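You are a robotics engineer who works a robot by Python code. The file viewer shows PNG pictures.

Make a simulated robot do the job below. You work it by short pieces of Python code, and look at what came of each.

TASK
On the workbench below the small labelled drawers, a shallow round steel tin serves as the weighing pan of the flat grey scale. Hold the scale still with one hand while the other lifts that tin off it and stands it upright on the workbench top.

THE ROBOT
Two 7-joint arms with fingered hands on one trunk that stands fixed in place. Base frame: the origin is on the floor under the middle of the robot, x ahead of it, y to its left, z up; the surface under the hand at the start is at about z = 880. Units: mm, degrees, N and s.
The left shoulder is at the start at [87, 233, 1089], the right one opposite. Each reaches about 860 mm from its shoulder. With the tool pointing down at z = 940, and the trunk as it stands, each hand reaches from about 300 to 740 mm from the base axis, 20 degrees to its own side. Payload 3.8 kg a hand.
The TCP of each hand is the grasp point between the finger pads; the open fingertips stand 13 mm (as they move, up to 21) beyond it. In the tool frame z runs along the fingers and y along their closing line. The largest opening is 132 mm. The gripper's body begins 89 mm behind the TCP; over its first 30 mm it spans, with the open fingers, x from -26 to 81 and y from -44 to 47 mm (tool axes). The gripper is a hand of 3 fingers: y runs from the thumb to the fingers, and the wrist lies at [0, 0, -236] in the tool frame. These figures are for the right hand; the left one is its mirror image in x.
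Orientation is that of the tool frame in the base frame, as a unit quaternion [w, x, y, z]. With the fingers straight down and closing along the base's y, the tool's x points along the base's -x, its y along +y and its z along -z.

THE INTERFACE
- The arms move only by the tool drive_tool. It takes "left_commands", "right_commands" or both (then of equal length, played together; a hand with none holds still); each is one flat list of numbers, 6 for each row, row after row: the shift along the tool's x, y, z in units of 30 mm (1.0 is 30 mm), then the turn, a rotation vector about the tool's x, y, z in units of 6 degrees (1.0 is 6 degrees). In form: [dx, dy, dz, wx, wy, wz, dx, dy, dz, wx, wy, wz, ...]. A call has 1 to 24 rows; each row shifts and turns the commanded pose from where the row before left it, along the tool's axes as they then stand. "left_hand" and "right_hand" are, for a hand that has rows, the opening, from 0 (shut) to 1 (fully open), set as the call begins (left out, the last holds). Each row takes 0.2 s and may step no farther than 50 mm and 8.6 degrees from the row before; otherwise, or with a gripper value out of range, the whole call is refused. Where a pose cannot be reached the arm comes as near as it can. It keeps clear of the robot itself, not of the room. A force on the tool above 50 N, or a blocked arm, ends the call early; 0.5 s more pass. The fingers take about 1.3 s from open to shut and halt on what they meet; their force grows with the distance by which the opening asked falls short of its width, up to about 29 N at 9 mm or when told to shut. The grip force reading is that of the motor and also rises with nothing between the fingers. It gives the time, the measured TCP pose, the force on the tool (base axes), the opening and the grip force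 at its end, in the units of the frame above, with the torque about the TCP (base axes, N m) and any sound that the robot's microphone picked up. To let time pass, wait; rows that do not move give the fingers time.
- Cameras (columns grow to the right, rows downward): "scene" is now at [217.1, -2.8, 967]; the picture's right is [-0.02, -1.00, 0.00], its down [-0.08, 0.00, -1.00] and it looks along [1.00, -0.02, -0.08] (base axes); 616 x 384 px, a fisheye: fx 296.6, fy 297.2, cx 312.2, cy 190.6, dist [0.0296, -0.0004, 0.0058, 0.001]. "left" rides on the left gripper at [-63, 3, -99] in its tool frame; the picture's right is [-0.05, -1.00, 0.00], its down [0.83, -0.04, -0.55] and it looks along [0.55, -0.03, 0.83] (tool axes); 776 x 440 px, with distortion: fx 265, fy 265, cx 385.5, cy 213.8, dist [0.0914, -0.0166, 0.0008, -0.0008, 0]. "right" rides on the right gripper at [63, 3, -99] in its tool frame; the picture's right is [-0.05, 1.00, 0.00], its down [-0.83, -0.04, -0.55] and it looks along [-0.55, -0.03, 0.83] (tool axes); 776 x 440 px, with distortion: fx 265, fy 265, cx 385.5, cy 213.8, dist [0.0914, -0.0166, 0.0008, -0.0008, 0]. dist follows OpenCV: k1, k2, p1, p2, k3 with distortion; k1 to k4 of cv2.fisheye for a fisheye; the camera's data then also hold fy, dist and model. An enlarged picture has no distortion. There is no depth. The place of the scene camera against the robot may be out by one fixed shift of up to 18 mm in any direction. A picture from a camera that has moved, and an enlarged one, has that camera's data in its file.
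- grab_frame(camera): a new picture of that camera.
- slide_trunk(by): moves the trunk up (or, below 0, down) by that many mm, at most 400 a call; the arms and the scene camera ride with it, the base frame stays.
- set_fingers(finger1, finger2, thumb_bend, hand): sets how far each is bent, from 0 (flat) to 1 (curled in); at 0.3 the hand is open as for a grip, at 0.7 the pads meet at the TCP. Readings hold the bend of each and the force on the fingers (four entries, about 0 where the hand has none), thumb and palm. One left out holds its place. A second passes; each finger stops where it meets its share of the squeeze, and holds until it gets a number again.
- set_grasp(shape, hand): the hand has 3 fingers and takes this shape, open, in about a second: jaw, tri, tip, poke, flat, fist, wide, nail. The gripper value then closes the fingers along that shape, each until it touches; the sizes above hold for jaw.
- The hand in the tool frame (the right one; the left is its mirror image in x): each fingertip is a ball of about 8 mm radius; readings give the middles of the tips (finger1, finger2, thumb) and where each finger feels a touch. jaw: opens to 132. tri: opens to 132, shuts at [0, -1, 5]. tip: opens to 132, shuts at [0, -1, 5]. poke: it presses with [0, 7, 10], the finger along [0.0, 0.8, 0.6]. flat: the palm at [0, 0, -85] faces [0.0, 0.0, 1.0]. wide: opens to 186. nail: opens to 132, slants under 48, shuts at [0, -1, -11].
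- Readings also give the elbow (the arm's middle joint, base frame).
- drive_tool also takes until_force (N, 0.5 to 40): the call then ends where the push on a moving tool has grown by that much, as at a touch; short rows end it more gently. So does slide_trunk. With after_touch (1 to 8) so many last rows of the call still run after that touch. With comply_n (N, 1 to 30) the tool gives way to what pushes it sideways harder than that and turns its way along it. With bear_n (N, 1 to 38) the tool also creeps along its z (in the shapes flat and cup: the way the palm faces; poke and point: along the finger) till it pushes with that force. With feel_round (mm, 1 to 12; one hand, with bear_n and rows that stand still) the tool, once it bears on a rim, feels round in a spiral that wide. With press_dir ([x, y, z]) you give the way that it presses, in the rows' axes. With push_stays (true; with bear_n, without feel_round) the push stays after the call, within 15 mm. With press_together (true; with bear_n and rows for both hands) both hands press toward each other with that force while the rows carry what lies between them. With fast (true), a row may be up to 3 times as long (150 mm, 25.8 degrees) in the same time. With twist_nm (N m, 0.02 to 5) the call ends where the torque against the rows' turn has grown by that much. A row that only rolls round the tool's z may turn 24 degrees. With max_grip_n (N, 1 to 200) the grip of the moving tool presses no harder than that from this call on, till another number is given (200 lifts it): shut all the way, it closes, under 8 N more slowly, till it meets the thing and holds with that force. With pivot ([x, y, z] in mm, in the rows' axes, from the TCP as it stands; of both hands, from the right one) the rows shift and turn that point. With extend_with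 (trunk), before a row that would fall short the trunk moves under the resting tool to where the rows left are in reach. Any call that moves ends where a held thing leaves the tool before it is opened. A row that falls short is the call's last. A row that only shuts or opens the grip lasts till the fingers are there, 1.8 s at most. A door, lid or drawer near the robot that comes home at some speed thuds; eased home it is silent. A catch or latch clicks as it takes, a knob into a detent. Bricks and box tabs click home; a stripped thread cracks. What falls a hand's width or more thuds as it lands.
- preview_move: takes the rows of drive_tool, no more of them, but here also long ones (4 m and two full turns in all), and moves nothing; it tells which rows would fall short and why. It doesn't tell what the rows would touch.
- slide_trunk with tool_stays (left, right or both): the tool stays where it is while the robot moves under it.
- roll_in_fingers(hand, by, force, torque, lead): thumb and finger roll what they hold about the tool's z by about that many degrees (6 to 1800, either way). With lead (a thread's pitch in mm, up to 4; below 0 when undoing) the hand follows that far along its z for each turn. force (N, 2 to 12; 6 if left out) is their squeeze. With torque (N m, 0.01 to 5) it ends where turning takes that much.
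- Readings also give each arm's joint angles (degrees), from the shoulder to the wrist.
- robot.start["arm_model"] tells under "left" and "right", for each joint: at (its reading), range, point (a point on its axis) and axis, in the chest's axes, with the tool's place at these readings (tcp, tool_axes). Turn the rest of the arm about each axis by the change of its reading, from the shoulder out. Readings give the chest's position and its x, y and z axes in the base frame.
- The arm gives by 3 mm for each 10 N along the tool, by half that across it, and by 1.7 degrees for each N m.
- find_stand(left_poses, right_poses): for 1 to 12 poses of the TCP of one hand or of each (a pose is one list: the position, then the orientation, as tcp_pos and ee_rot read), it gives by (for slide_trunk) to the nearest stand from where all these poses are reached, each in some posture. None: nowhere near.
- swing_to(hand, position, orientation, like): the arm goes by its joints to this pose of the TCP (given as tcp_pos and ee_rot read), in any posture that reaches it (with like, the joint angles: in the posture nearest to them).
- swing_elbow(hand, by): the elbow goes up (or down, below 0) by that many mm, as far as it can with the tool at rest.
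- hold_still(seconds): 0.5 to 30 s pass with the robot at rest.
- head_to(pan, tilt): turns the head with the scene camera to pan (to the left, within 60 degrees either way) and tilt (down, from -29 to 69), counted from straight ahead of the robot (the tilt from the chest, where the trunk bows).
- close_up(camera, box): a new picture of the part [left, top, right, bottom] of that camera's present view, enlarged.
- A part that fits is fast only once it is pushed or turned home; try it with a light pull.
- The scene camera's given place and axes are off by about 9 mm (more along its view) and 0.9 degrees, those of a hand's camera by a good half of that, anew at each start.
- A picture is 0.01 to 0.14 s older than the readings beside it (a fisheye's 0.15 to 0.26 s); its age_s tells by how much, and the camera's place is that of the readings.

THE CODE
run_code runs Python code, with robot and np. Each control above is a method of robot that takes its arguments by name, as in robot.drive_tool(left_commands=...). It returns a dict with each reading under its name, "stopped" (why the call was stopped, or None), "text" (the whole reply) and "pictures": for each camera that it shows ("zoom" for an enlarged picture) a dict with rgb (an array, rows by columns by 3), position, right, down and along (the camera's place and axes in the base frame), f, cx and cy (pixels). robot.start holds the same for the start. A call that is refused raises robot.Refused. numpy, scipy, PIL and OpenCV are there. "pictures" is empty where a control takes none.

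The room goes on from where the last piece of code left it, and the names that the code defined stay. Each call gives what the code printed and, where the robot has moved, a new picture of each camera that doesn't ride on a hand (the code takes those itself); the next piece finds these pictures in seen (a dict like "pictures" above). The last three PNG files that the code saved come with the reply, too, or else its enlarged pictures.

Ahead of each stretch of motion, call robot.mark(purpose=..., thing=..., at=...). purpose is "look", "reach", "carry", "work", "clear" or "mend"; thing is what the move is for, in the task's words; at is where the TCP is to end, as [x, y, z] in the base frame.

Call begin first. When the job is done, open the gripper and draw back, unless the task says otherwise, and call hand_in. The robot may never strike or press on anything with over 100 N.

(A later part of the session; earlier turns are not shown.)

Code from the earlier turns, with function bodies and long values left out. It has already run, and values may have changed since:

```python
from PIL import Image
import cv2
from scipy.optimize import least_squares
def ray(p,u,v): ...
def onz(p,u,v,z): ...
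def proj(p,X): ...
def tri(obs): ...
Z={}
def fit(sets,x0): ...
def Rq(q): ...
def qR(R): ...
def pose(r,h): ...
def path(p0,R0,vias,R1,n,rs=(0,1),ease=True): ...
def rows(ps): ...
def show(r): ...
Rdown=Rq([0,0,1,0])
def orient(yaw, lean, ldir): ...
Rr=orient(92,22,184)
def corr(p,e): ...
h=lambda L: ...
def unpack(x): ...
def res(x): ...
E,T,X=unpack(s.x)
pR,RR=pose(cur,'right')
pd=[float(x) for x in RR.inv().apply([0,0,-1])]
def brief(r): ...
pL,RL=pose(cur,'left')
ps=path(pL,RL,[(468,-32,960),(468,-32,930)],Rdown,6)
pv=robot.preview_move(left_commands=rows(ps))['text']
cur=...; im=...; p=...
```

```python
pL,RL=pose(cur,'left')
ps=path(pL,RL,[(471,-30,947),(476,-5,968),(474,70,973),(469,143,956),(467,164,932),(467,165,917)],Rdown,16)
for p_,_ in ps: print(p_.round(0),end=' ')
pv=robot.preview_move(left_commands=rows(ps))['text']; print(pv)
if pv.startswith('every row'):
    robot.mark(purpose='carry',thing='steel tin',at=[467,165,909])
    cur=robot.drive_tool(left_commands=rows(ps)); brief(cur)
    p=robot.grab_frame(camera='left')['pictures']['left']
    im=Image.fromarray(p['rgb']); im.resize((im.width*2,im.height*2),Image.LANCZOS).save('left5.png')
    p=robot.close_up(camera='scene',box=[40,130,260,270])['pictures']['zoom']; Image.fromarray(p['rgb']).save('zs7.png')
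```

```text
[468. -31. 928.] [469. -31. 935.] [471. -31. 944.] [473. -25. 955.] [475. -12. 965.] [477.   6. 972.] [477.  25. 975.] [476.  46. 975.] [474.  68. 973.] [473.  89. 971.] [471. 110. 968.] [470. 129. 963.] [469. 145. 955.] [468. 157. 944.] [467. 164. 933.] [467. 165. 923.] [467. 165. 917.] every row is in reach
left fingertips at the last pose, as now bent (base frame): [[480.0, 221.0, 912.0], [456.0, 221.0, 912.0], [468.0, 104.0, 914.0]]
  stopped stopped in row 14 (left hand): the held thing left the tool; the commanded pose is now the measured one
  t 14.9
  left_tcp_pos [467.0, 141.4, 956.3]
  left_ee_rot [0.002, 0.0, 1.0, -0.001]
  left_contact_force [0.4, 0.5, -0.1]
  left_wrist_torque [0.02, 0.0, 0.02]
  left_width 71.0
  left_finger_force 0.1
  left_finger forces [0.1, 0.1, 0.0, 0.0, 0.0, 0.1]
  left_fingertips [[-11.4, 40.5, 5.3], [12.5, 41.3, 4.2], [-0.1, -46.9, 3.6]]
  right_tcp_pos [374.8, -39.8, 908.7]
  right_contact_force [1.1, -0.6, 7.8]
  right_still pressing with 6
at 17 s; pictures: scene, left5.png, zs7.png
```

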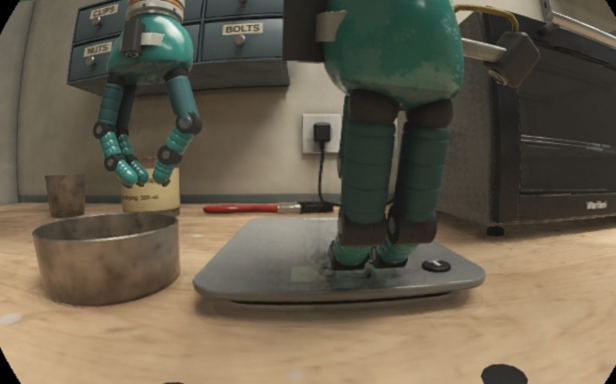

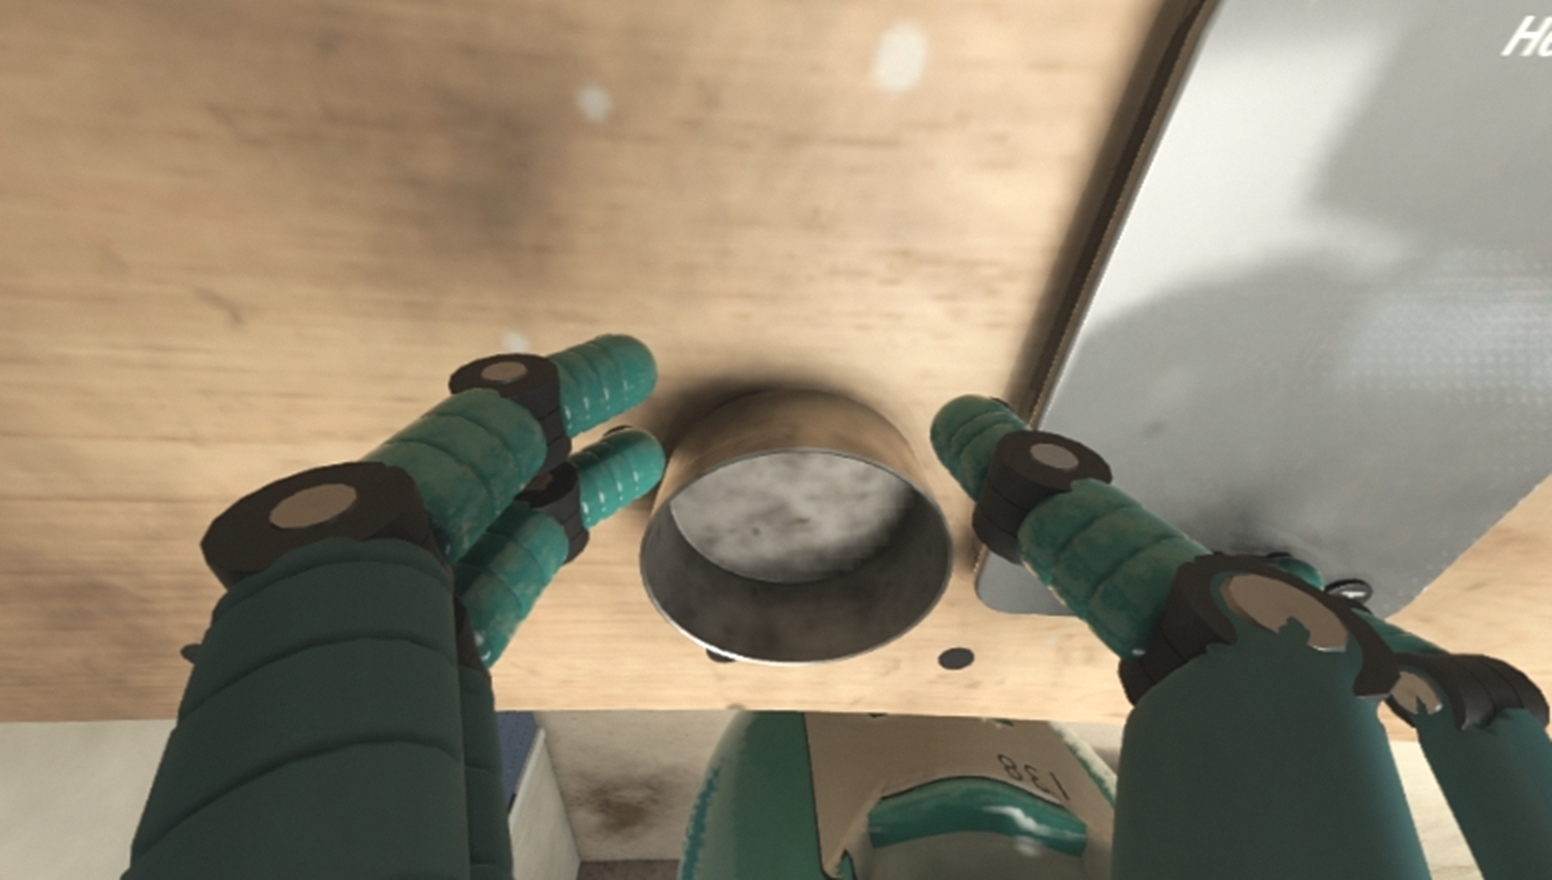

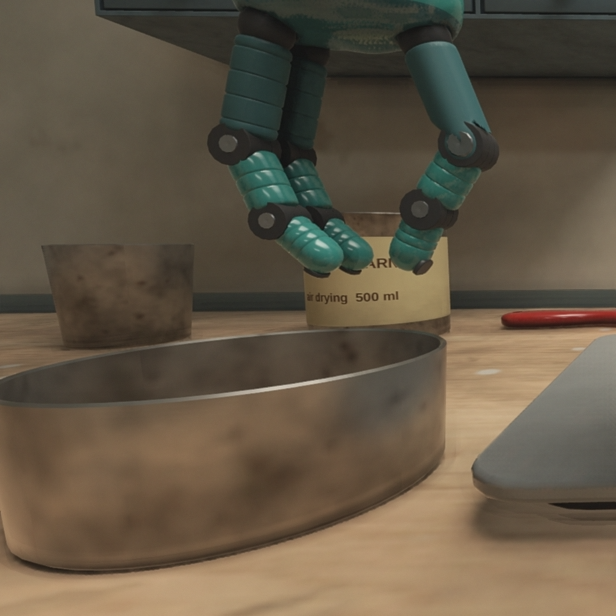

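```python
print(cur['text'])
r=robot.close_up(camera='left',box=[290,160,520,360]); p=r['pictures']['zoom']; Z['l6']=p
im=Image.fromarray(p['rgb']); im.resize((im.width*2,im.height*2),Image.LANCZOS).save('zl6.png')
pl5=robot.grab_frame(camera='left')['pictures']['left']; c=corr(pl5,E['L'])
rim=h([(640,560),(660,505),(720,463),(795,447),(870,460),(930,500),(953,555),(935,610),(880,648),(800,664),(720,650),(660,610)])
for z in (918,920.3,923):
    Q=np.array([onz(c,u,v,z) for u,v in rim])
    s=least_squares(lambda x:np.hypot(Q[:,0]-x[0],Q[:,1]-x[1])-x[2],[400,130,50]);print(z,s.x.round(1),np.abs(s.fun).max().round(1))
print('scale edge',[onz(c,u/2,v/2,899.5).round(0)[:2].tolist() for u,v in [(1222,0),(1040,425),(977,585),(1020,612)]])
p=robot.close_up(camera='scene',box=[180,150,500,330])['pictures']['zoom']; Image.fromarray(p['rgb']).save('zs8.png')
im=Image.fromarray(robot.grab_frame(camera='right')['pictures']['right']['rgb']); im.resize((im.width*2,im.height*2),Image.LANCZOS).save('right6.png')
```

```text
t: 14.9
left_tcp_pos: [467.0, 141.4, 956.3]
left_ee_rot: [0.002, 0.0, 1.0, -0.001]
left_contact_force: [0.4, 0.5, -0.1]
left_wrist_torque: [0.02, 0.0, 0.02]
left_width: 71.0
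left_finger_force: 0.1
left_shape: jaw
left_bend: [0.5, 0.5, 0.47]
left_finger forces: [0.1, 0.1, 0.0, 0.0, 0.0, 0.1]
left_fingertips: [[-11.4, 40.5, 5.3], [12.5, 41.3, 4.2], [-0.1, -46.9, 3.6]]
left_joint angles: [122.5, 67.2, -75.4, 109.9, -73.5, 92.4, -19.3]
left_elbow: [343.9, 416.0, 1172.3]
right_tcp_pos: [374.8, -39.8, 908.7]
right_ee_rot: [-0.145, 0.706, -0.681, 0.129]
right_contact_force: [1.1, -0.6, 7.8]
right_still pressing with: 6
right_wrist_torque: [-0.05, -0.05, 0.01]
right_width: 0.3
right_finger_force: 29.0
right_shape: jaw
right_bend: [0.74, 0.74, 0.75]
right_finger forces: [0.0, 0.0, 0.0, 0.1, 0.1, 0.0]
right_fingertips: [[12.1, -2.0, 2.7], [-12.3, -0.4, 2.8], [-0.3, -0.3, 1.1]]
right_joint angles: [137.0, 50.9, -90.4, 138.6, -97.2, 78.3, 116.7]
right_elbow: [368.1, -317.3, 1221.9]
left joints allow a turn about the tool's z of: [150.0, -200.0]
trunk travel left (down, up): [-376.0, 106.0]
chest position: [40.0, -1.0, 1074.6]
chest axes: [[0.8935, 0.0002, -0.4491], [-0.0001, 1.0, 0.0003], [0.4491, -0.0002, 0.8935]]
head pan, tilt: [-1.3, 4.3]
stopped in row 14 (left hand): the held thing left the tool; the commanded pose is now the measured one
918 [382.8 129.5  55.1] 1.4
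920.3 [385.4 129.8  54.2] 1.3
923 [388.4 130.2  53. ] 1.3
scale edge [[545.0, 52.0], [438.0, 52.0], [359.0, 52.0], [343.0, 30.0]]
at 17 s; pictures: zl6.png, zs8.png, right6.png
```

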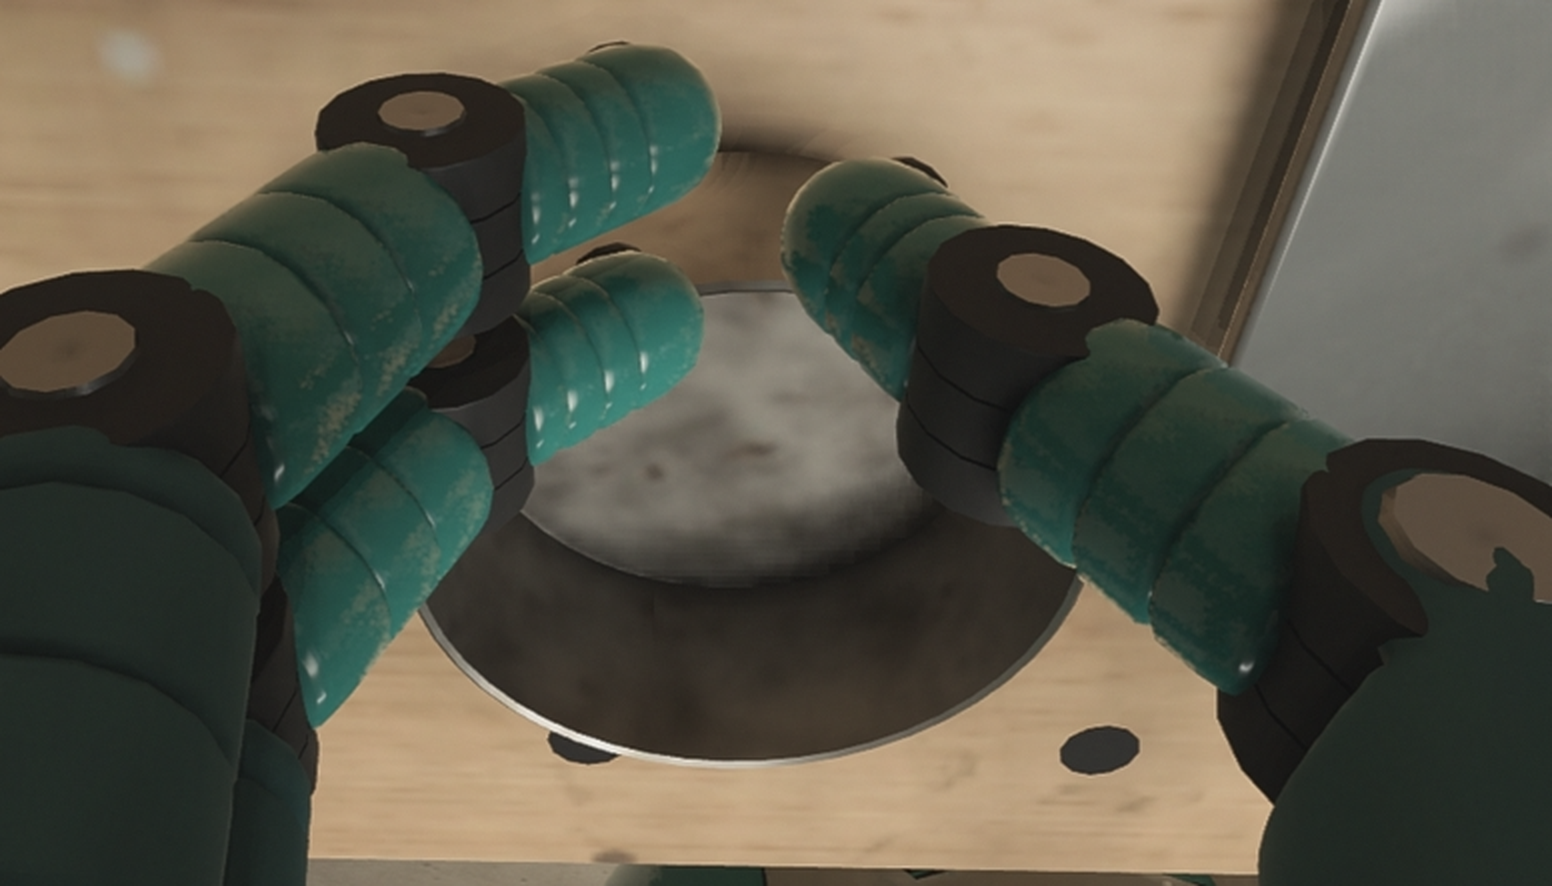

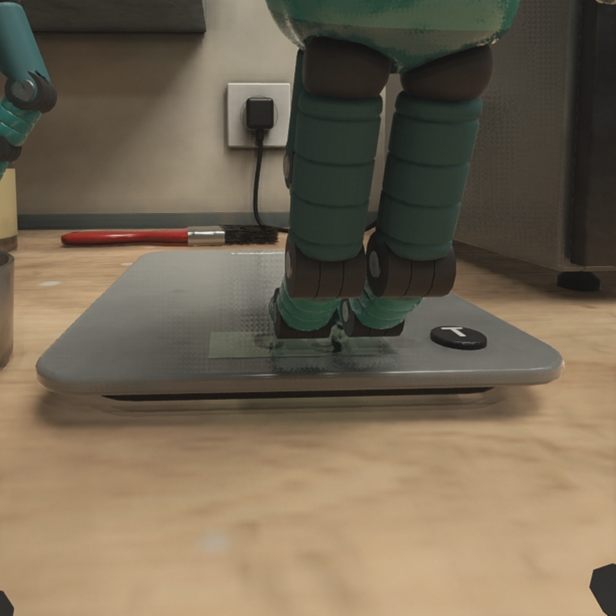

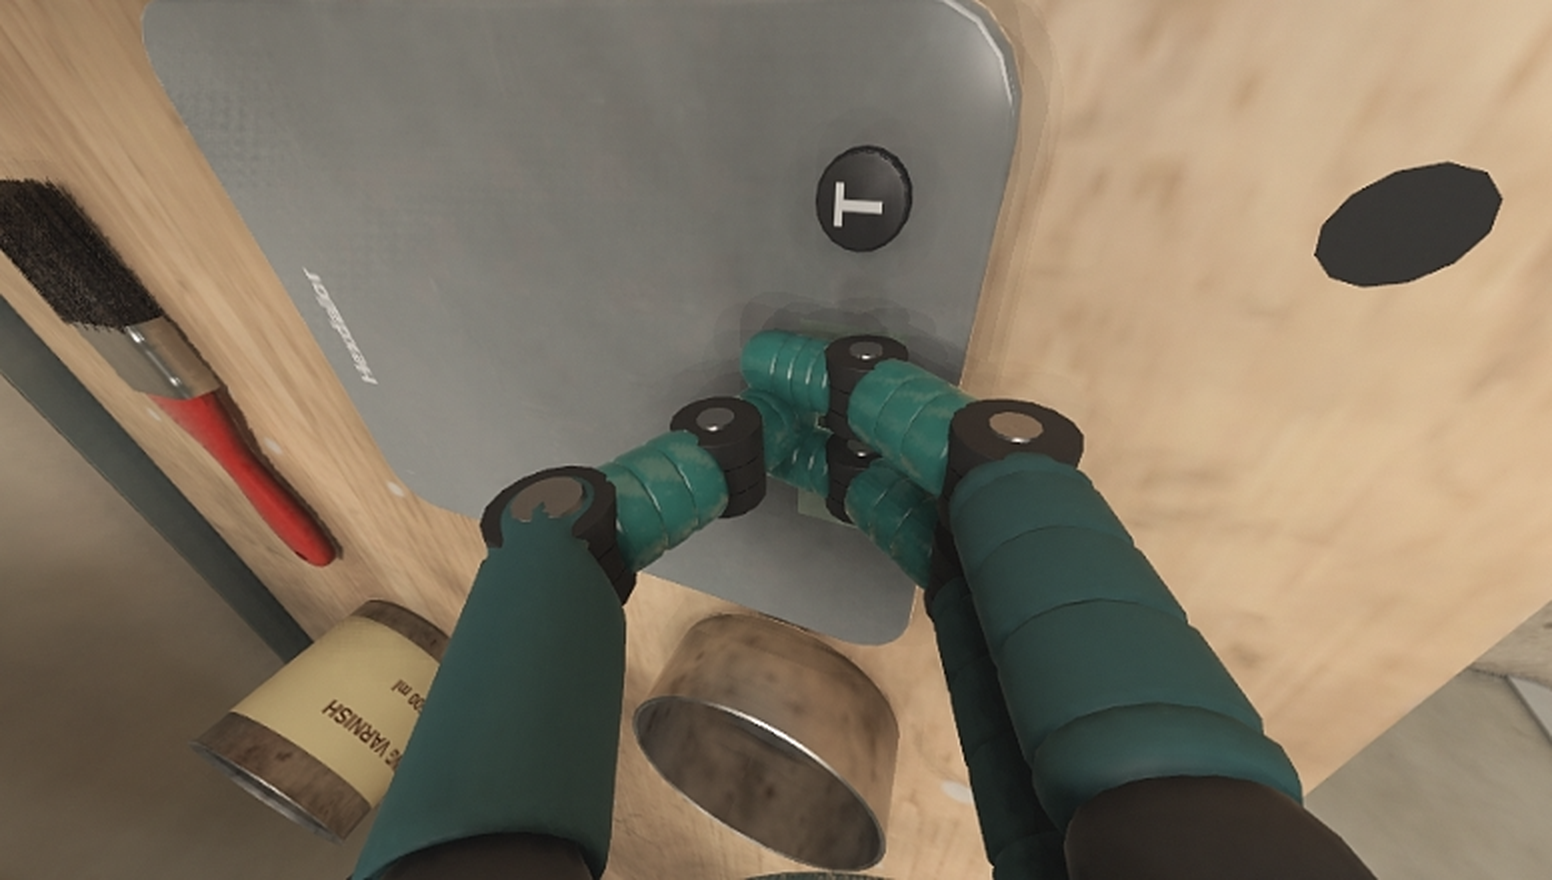

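```python
pL,RL=pose(cur,'left')
ps=path(pL,RL,[(420,166,956),(386,183,942)],Rdown,7)
full=ps+[(np.array([386,183,909.]),Rdown),(np.array([400,200,930.]),Rdown),(np.array([425,215,909.]),Rdown)]
pv=robot.preview_move(left_commands=rows(full))['text']; print(pv)
if pv.startswith('every row'):
    robot.mark(purpose='mend',thing='steel tin (grip anew after it slipped)',at=[386,183,909])
    cur=robot.drive_tool(left_commands=rows(ps),left_hand=0.3); brief(cur)
    p=robot.grab_frame(camera='left')['pictures']['left']; P7=p
    im=Image.fromarray(p['rgb']); a=np.array(im.resize((im.width*2,im.height*2),Image.LANCZOS))
    th=np.linspace(0,2*np.pi,72)
    for u,v in proj(corr(p,E['L']),np.c_[386+53.4*np.cos(th),130+53.4*np.sin(th),np.full(72,920.5)]): cv2.circle(a,(int(u*2+.5),int(v*2+.5)),2,(255,0,0),-1)
    Image.fromarray(a).save('left7.png')
```

```text
every row is in reach
left fingertips at the last pose, as now bent (base frame): [[438.0, 224.0, 903.0], [414.0, 224.0, 903.0], [426.0, 202.0, 905.0]]
  stopped None
  t 18.9
  left_tcp_pos [387.7, 182.3, 943.1]
  left_ee_rot [-0.001, 0.0, 1.0, 0.0]
  left_contact_force [0.3, -0.2, -0.1]
  left_wrist_torque [-0.04, 0.02, -0.02]
  left_width 39.4
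  left_finger_force 0.1
  left_finger forces [0.0, 0.0, 0.1, 0.0, 0.0, 0.0]
  left_fingertips [[-12.0, 28.1, 5.0], [12.1, 28.0, 5.0], [0.5, -29.3, 4.5]]
  right_tcp_pos [374.9, -40.0, 908.7]
  right_contact_force [-1.4, 1.8, 7.3]
  right_still pressing with 6
at 19 s; pictures: scene, left7.png
```

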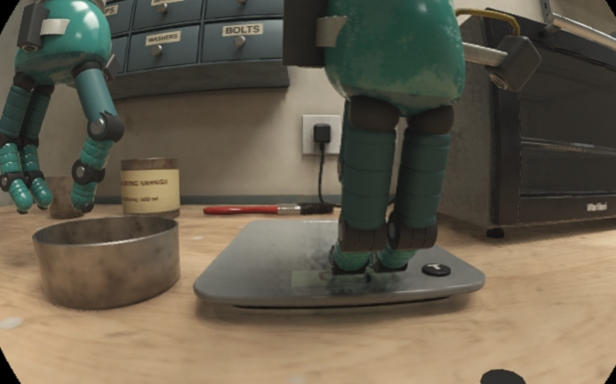

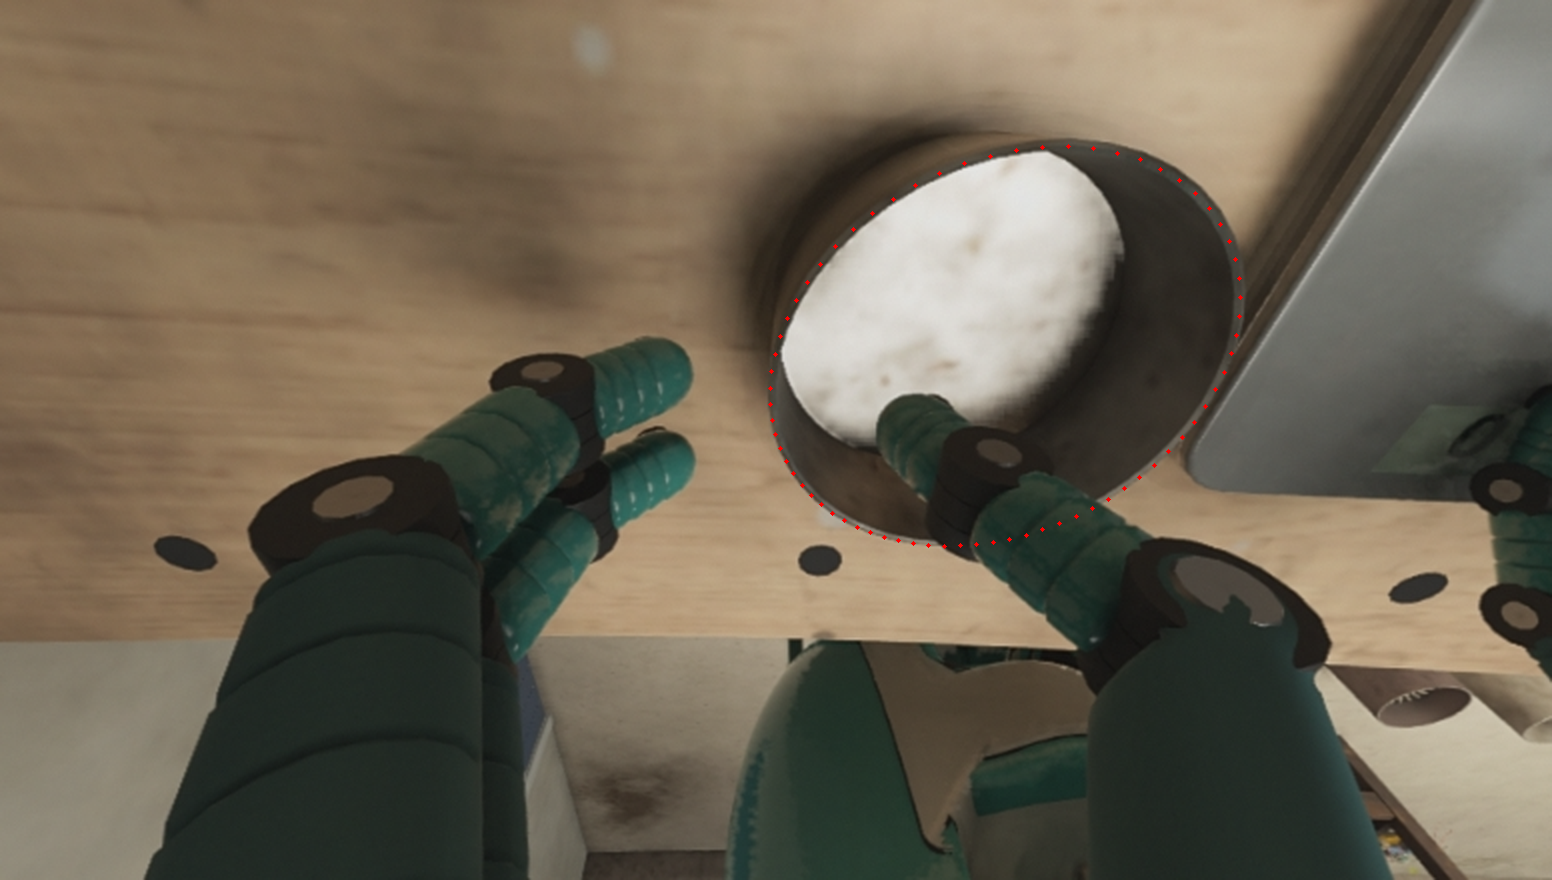

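```python
pL,RL=pose(cur,'left')
ps=path(pL,RL,[(386.5,182.3,925),(386.5,182.3,907)],Rdown,4)
cur=robot.drive_tool(left_commands=rows(ps)); brief(cur)
if cur['stopped'] is None and np.linalg.norm(cur['left_contact_force'])<2.5:
    cur=robot.drive_tool(left_commands=[0.0]*6,left_hand=0.0,max_grip_n=16); brief(cur)
p=robot.grab_frame(camera='left')['pictures']['left']
im=Image.fromarray(p['rgb']); im.resize((im.width*2,im.height*2),Image.LANCZOS).save('left8.png')
p=robot.close_up(camera='scene',box=[0,150,220,330])['pictures']['zoom']; Image.fromarray(p['rgb']).save('zs9.png')
```

```text
stopped None
  t 20.1
  left_tcp_pos [387.4, 183.3, 907.1]
  left_ee_rot [-0.001, 0.0, 1.0, 0.0]
  left_contact_force [-0.1, 0.3, 0.3]
  left_wrist_torque [0.0, 0.02, 0.03]
  left_width 39.4
  left_finger_force 0.0
  left_finger forces [0.0, 0.0, 0.1, 0.1, 0.0, 0.0]
  left_fingertips [[-12.0, 28.1, 5.0], [12.1, 28.0, 5.0], [0.5, -29.3, 4.5]]
  right_tcp_pos [374.9, -40.0, 908.7]
  right_contact_force [-0.3, 0.3, 6.1]
  right_still pressing with 6
  stopped None
  t 22.0
  left_tcp_pos [387.4, 181.8, 907.3]
  left_ee_rot [-0.001, 0.0, 1.0, 0.0]
  left_contact_force [-0.2, 0.1, -0.2]
  left_mean force [0.09, 0.22, 0.15]
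  left_wrist_torque [0.02, 0.0, -0.01]
  left_width 0.0
  left_finger_force 16.2
  left_finger forces [2.1, 3.2, 0.0, 0.0, 5.4, 0.1]
  left_fingertips [[-12.0, 8.1, 4.8], [11.4, 7.5, 6.4], [0.3, -8.4, 5.6]]
  right_tcp_pos [374.9, -40.0, 908.7]
  right_contact_force [-0.6, 0.2, 5.7]
  right_still pressing with 6
at 22 s; pictures: scene, left8.png, zs9.png
```

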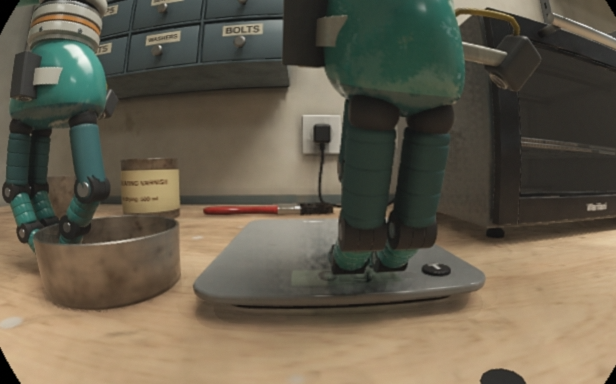

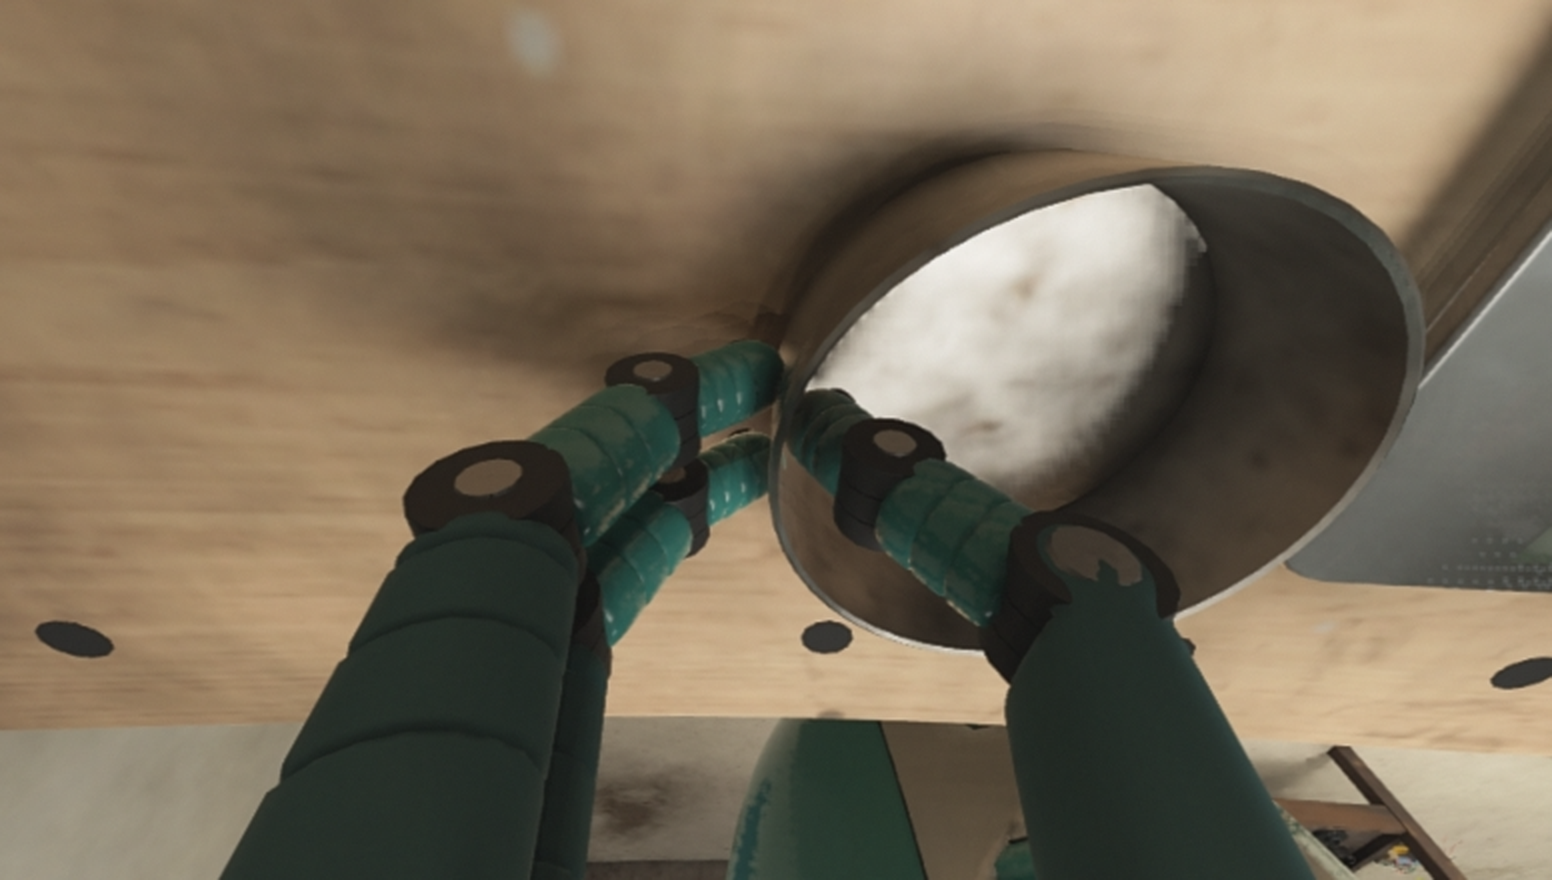

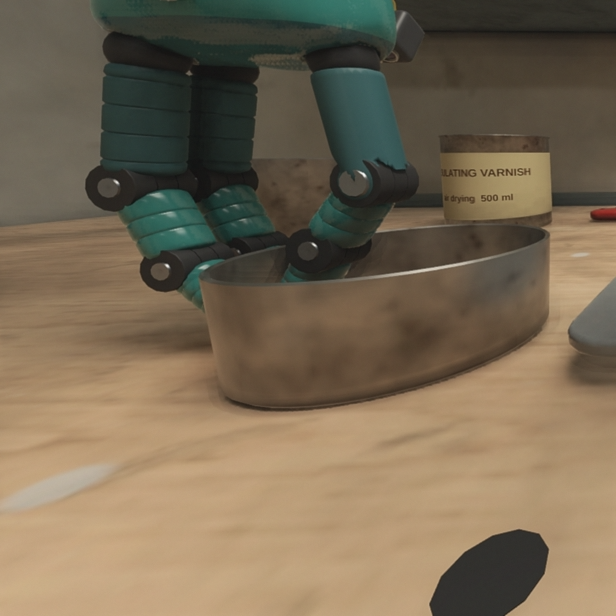

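```python
pL,RL=pose(cur,'left')
ps=path(pL,RL,[(390,185,922),(406,199,930),(422,211,924),(425,213,916)],Rdown,9)
robot.mark(purpose='mend',thing='steel tin (stand it on the workbench top)',at=[425,213,907])
cur=robot.drive_tool(left_commands=[0.0]*6+rows(ps),left_hand=0.0,max_grip_n=30); brief(cur)
p=robot.grab_frame(camera='left')['pictures']['left']
im=Image.fromarray(p['rgb']); im.resize((im.width*2,im.height*2),Image.LANCZOS).save('left9.png')
p=robot.close_up(camera='scene',box=[0,150,220,330])['pictures']['zoom']; Image.fromarray(p['rgb']).save('zs10.png')
```

```text
stopped None
  t 24.5
  left_tcp_pos [423.4, 216.3, 914.4]
  left_ee_rot [0.003, 0.0, 1.0, -0.002]
  left_contact_force [0.9, -0.4, -0.5]
  left_wrist_torque [0.03, 0.0, -0.01]
  left_width 0.0
  left_finger_force 28.6
  left_finger forces [12.7, 13.8, 0.0, 0.0, 26.7, 0.1]
  left_fingertips [[-12.1, 8.0, 5.0], [11.0, 6.4, 5.3], [0.2, -6.5, 3.1]]
  right_tcp_pos [374.9, -40.1, 908.7]
  right_contact_force [0.4, 1.1, 5.9]
  right_still pressing with 6
at 24 s; pictures: scene, left9.png, zs10.png
```

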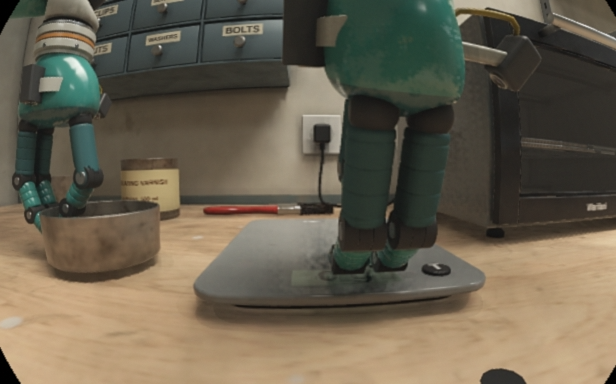

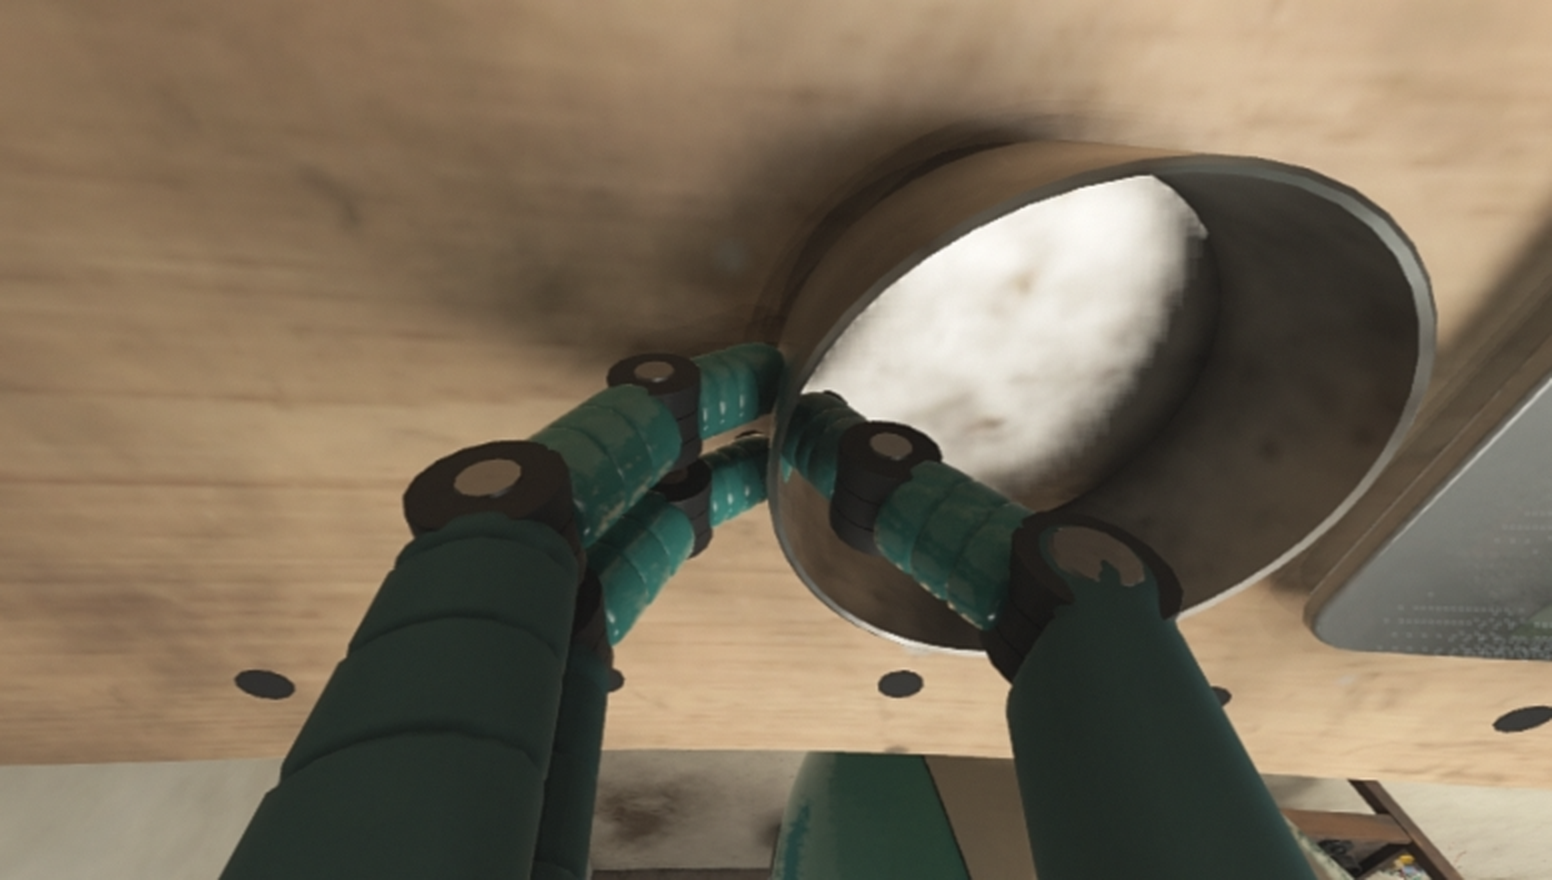

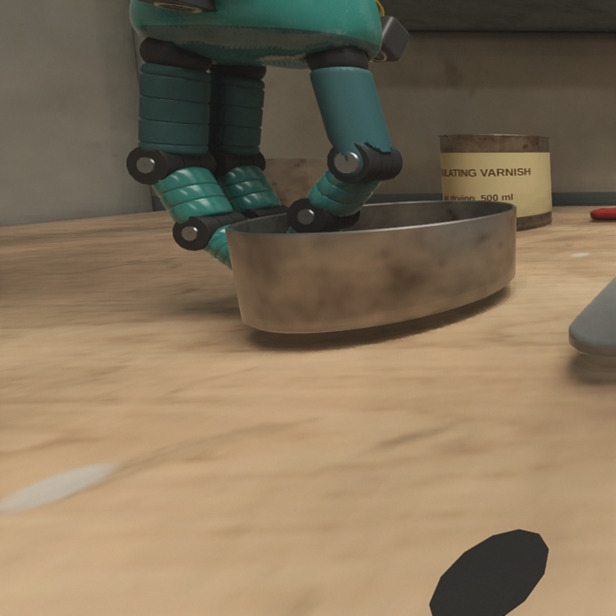

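```python
cur=robot.drive_tool(left_commands=[0,0,2.2/30,0,0,0]*6,until_force=2.0); brief(cur)
p=robot.close_up(camera='scene',box=[0,150,220,330])['pictures']['zoom']; Image.fromarray(p['rgb']).save('zs11.png')
```

```text
stopped stopped in row 6 (left hand): the force on the tool changed by as much as was asked; the commanded pose now lies on the row's line, as far along as the tool got
  t 26.2
  left_tcp_pos [422.9, 213.7, 905.6]
  left_ee_rot [0.002, -0.001, 1.0, -0.002]
  left_contact_force [0.2, -0.6, 0.2]
  left_wrist_torque [-0.01, 0.01, 0.0]
  left_width 0.0
  left_finger_force 29.6
  left_finger forces [13.3, 14.5, 0.0, 0.0, 27.8, 0.1]
  left_fingertips [[-12.1, 8.0, 5.0], [11.0, 6.4, 5.3], [0.2, -6.9, 2.9]]
  right_tcp_pos [374.9, -40.1, 908.7]
  right_contact_force [0.0, 0.6, 5.9]
  right_still pressing with 6
at 26 s; pictures: scene, zs11.png
```

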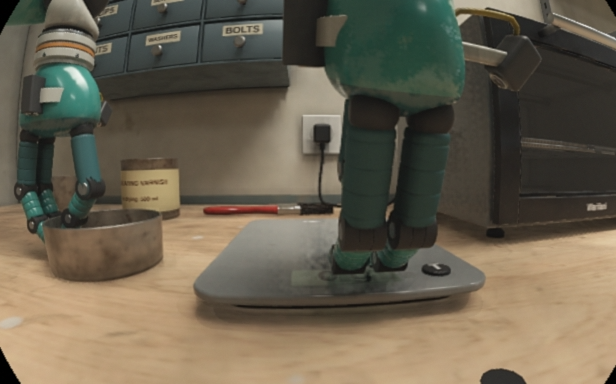

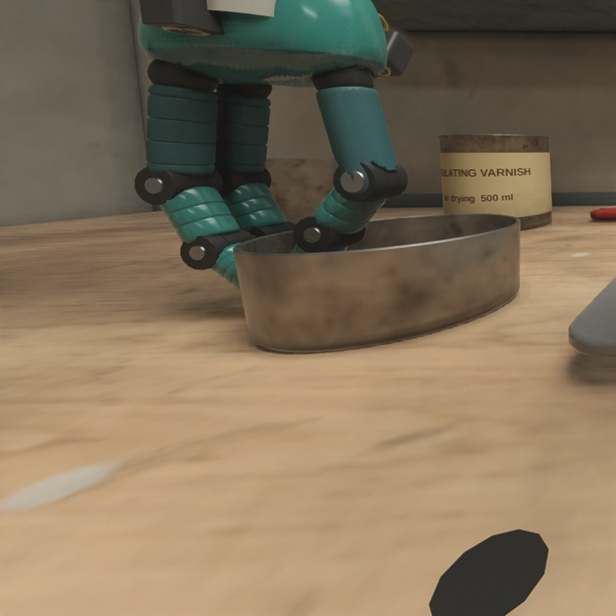

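```python
robot.mark(purpose='clear',thing='steel tin',at=[423,214,1030])
cur=robot.drive_tool(left_commands=[0.0]*6,left_hand=0.3); brief(cur)
if cur['left_width']>30:
    pL,RL=pose(cur,'left'); pR,RR=pose(cur,'right')
    dz=[5,15,30,50]
    A=[(pL,RL)]+[(pL+[0,0,d],RL) for d in dz]; B=[(pR,RR)]+[(pR+[0,0,d],RR) for d in dz]
    A2=path(A[-1][0],RL,[pL+[0,3,90],pL+[0,6,125]],RL,6); B2=path(B[-1][0],RR,[pR+[5,-12,90],pR+[10,-30,125]],RR,6)
    pv=robot.preview_move(left_commands=rows(A+A2[1:]),right_commands=rows(B+B2[1:]))['text']; print(pv)
    if pv.startswith('every row'):
        robot.mark(purpose='clear',thing='flat grey scale and steel tin',at=[float(x) for x in B2[-1][0]])
        cur=robot.drive_tool(left_commands=rows(A),right_commands=rows(B)); brief(cur)
        if cur['stopped'] is None:
            cur=robot.drive_tool(left_commands=rows(A2),right_commands=rows(B2),left_hand=1.0,right_hand=1.0); print(cur['text'])
for c in ['left','right']:
    p=robot.grab_frame(camera=c)['pictures'][c]
    im=Image.fromarray(p['rgb']); im.resize((im.width*2,im.height*2),Image.LANCZOS).save(f'{c}12.png')
p=robot.close_up(camera='scene',box=[180,150,500,330])['pictures']['zoom']; Image.fromarray(p['rgb']).save('zs12.png')
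```

```text
stopped None
  t 27.5
  left_tcp_pos [422.9, 213.7, 905.5]
  left_ee_rot [0.003, -0.001, 1.0, -0.002]
  left_contact_force [0.9, 0.2, -0.3]
  left_mean force [0.0, -0.26, 0.4]
  left_wrist_torque [0.0, 0.0, 0.03]
  left_width 39.7
  left_finger_force 0.0
  left_finger forces [0.0, 0.1, 0.0, 0.0, 0.0, 0.1]
  left_fingertips [[-12.0, 26.8, 4.7], [12.2, 27.4, 5.1], [0.2, -27.3, 4.1]]
  right_tcp_pos [374.9, -40.1, 908.7]
  right_contact_force [-0.6, 1.0, 5.0]
  right_still pressing with 6
every row is in reach
left fingertips at the last pose, as now bent (base frame): [[436.0, 248.0, 1025.0], [412.0, 249.0, 1025.0], [424.0, 193.0, 1026.0]]
right fingertips at the last pose, as now bent (base frame): [[389.0, -83.0, 1028.0], [387.0, -59.0, 1028.0], [387.0, -71.0, 1030.0]]
  stopped None
  t 28.8
  left_tcp_pos [423.6, 215.5, 955.9]
  left_ee_rot [0.003, -0.001, 1.0, -0.002]
  left_contact_force [-0.4, -1.1, -1.2]
  left_wrist_torque [0.0, -0.01, -0.04]
  left_width 40.2
  left_finger_force 0.0
  left_finger forces [0.1, 0.0, 0.1, 0.0, 0.0, 0.1]
  left_fingertips [[-12.0, 26.8, 4.7], [12.2, 27.4, 5.1], [-0.1, -29.8, 4.4]]
  right_tcp_pos [374.9, -43.6, 955.6]
  right_contact_force [-0.9, 1.2, -0.3]
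t: 30.3
left_tcp_pos: [423.2, 219.3, 1030.6]
left_ee_rot: [0.003, -0.001, 1.0, -0.002]
left_contact_force: [-0.5, 0.1, -0.4]
left_wrist_torque: [0.05, 0.01, 0.0]
left_width: 130.6
left_finger_force: 0.0
left_shape: jaw
left_bend: [0.3, 0.3, 0.31]
left_finger forces: [0.0, 0.1, 0.0, 0.1, 0.0, 0.1]
left_fingertips: [[-12.2, 73.5, 4.6], [12.0, 74.6, 5.5], [0.1, -75.4, 3.4]]
left_joint angles: [123.7, 82.1, -66.3, 115.7, -64.9, 101.9, -24.3]
left_elbow: [277.9, 473.4, 1191.3]
right_tcp_pos: [386.1, -73.3, 1030.7]
right_ee_rot: [-0.142, 0.707, -0.681, 0.128]
right_contact_force: [-0.3, 0.2, 0.2]
right_wrist_torque: [0.02, 0.02, -0.02]
right_width: 131.7
right_finger_force: 0.0
right_shape: jaw
right_bend: [0.3, 0.3, 0.3]
right_finger forces: [0.0, 0.0, 0.0, 0.0, 0.1, 0.1]
right_fingertips: [[11.8, 73.9, 5.3], [-12.8, 73.0, 6.3], [-0.6, -75.3, 4.6]]
right_joint angles: [145.6, 63.9, -79.4, 132.5, -76.4, 85.2, 98.3]
right_elbow: [318.7, -378.0, 1266.8]
left joints allow a turn about the tool's z of: [150.0, -200.0]
right joints allow a turn about the tool's z of: [80.0, -270.0]
trunk travel left (down, up): [-377.0, 104.0]
chest position: [40.1, 0.2, 1079.8]
chest axes: [[0.8963, 0.0, -0.4435], [0.0, 1.0, 0.0], [0.4435, 0.0, 0.8963]]
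head pan, tilt: [-1.3, 4.3]
at 30 s; pictures: scene, left12.png, right12.png, zs12.png
```

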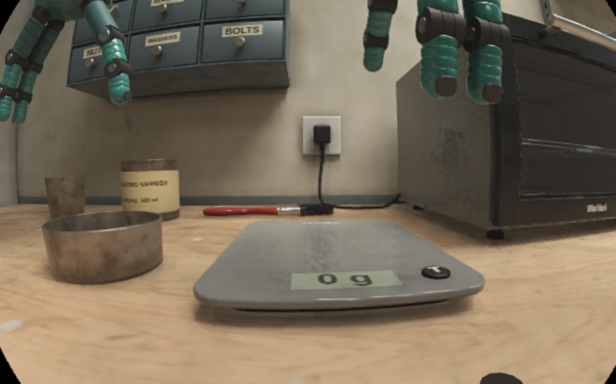

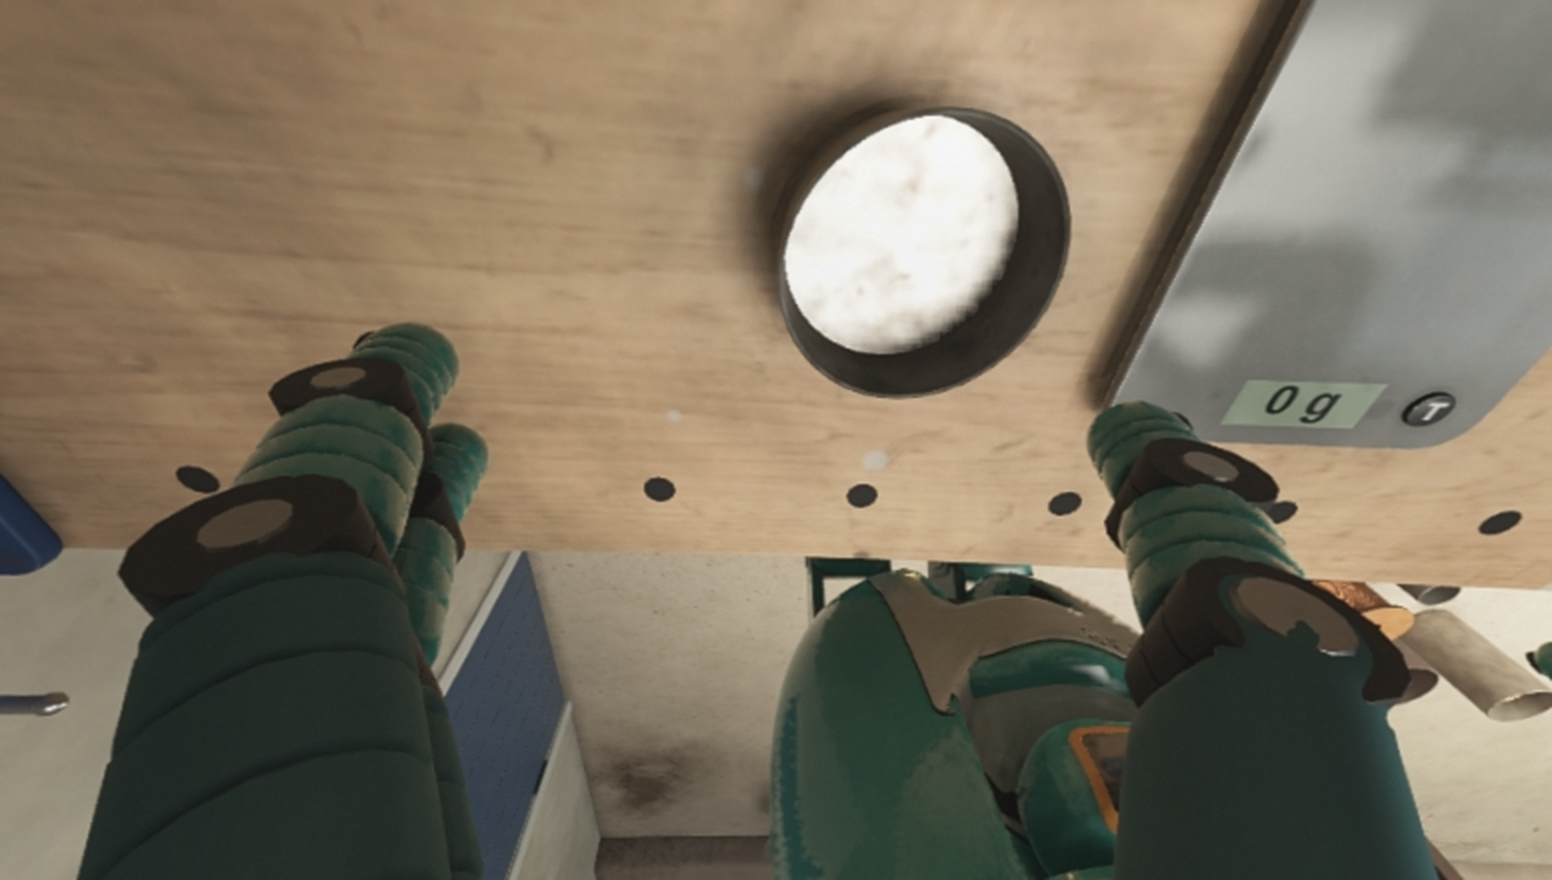

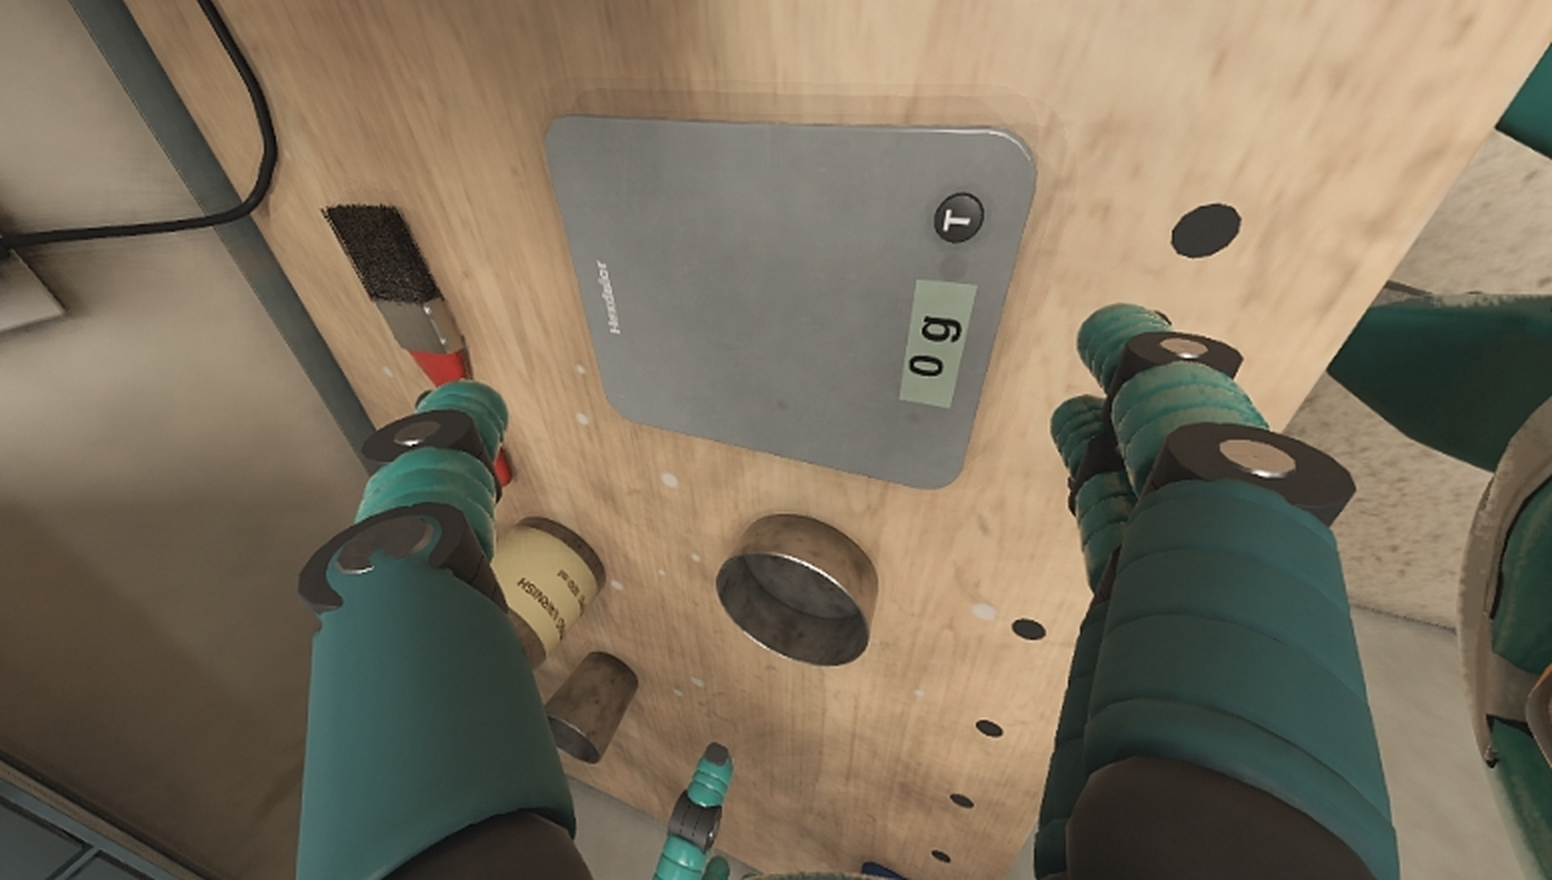

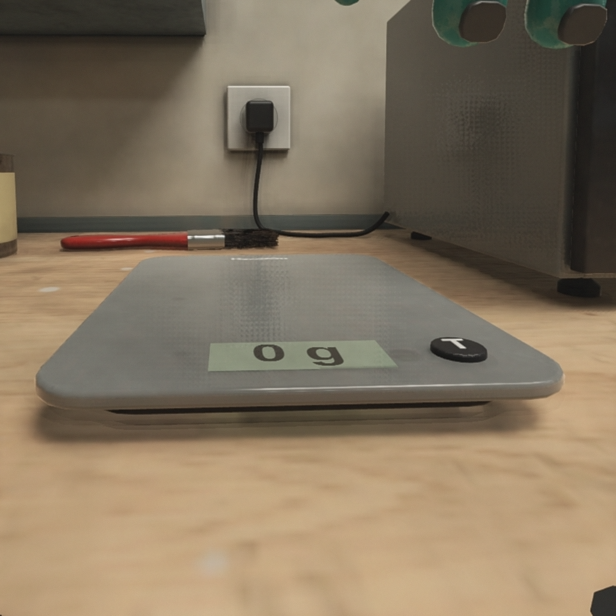

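Request:
hand_in()

```text
Handed in.
```

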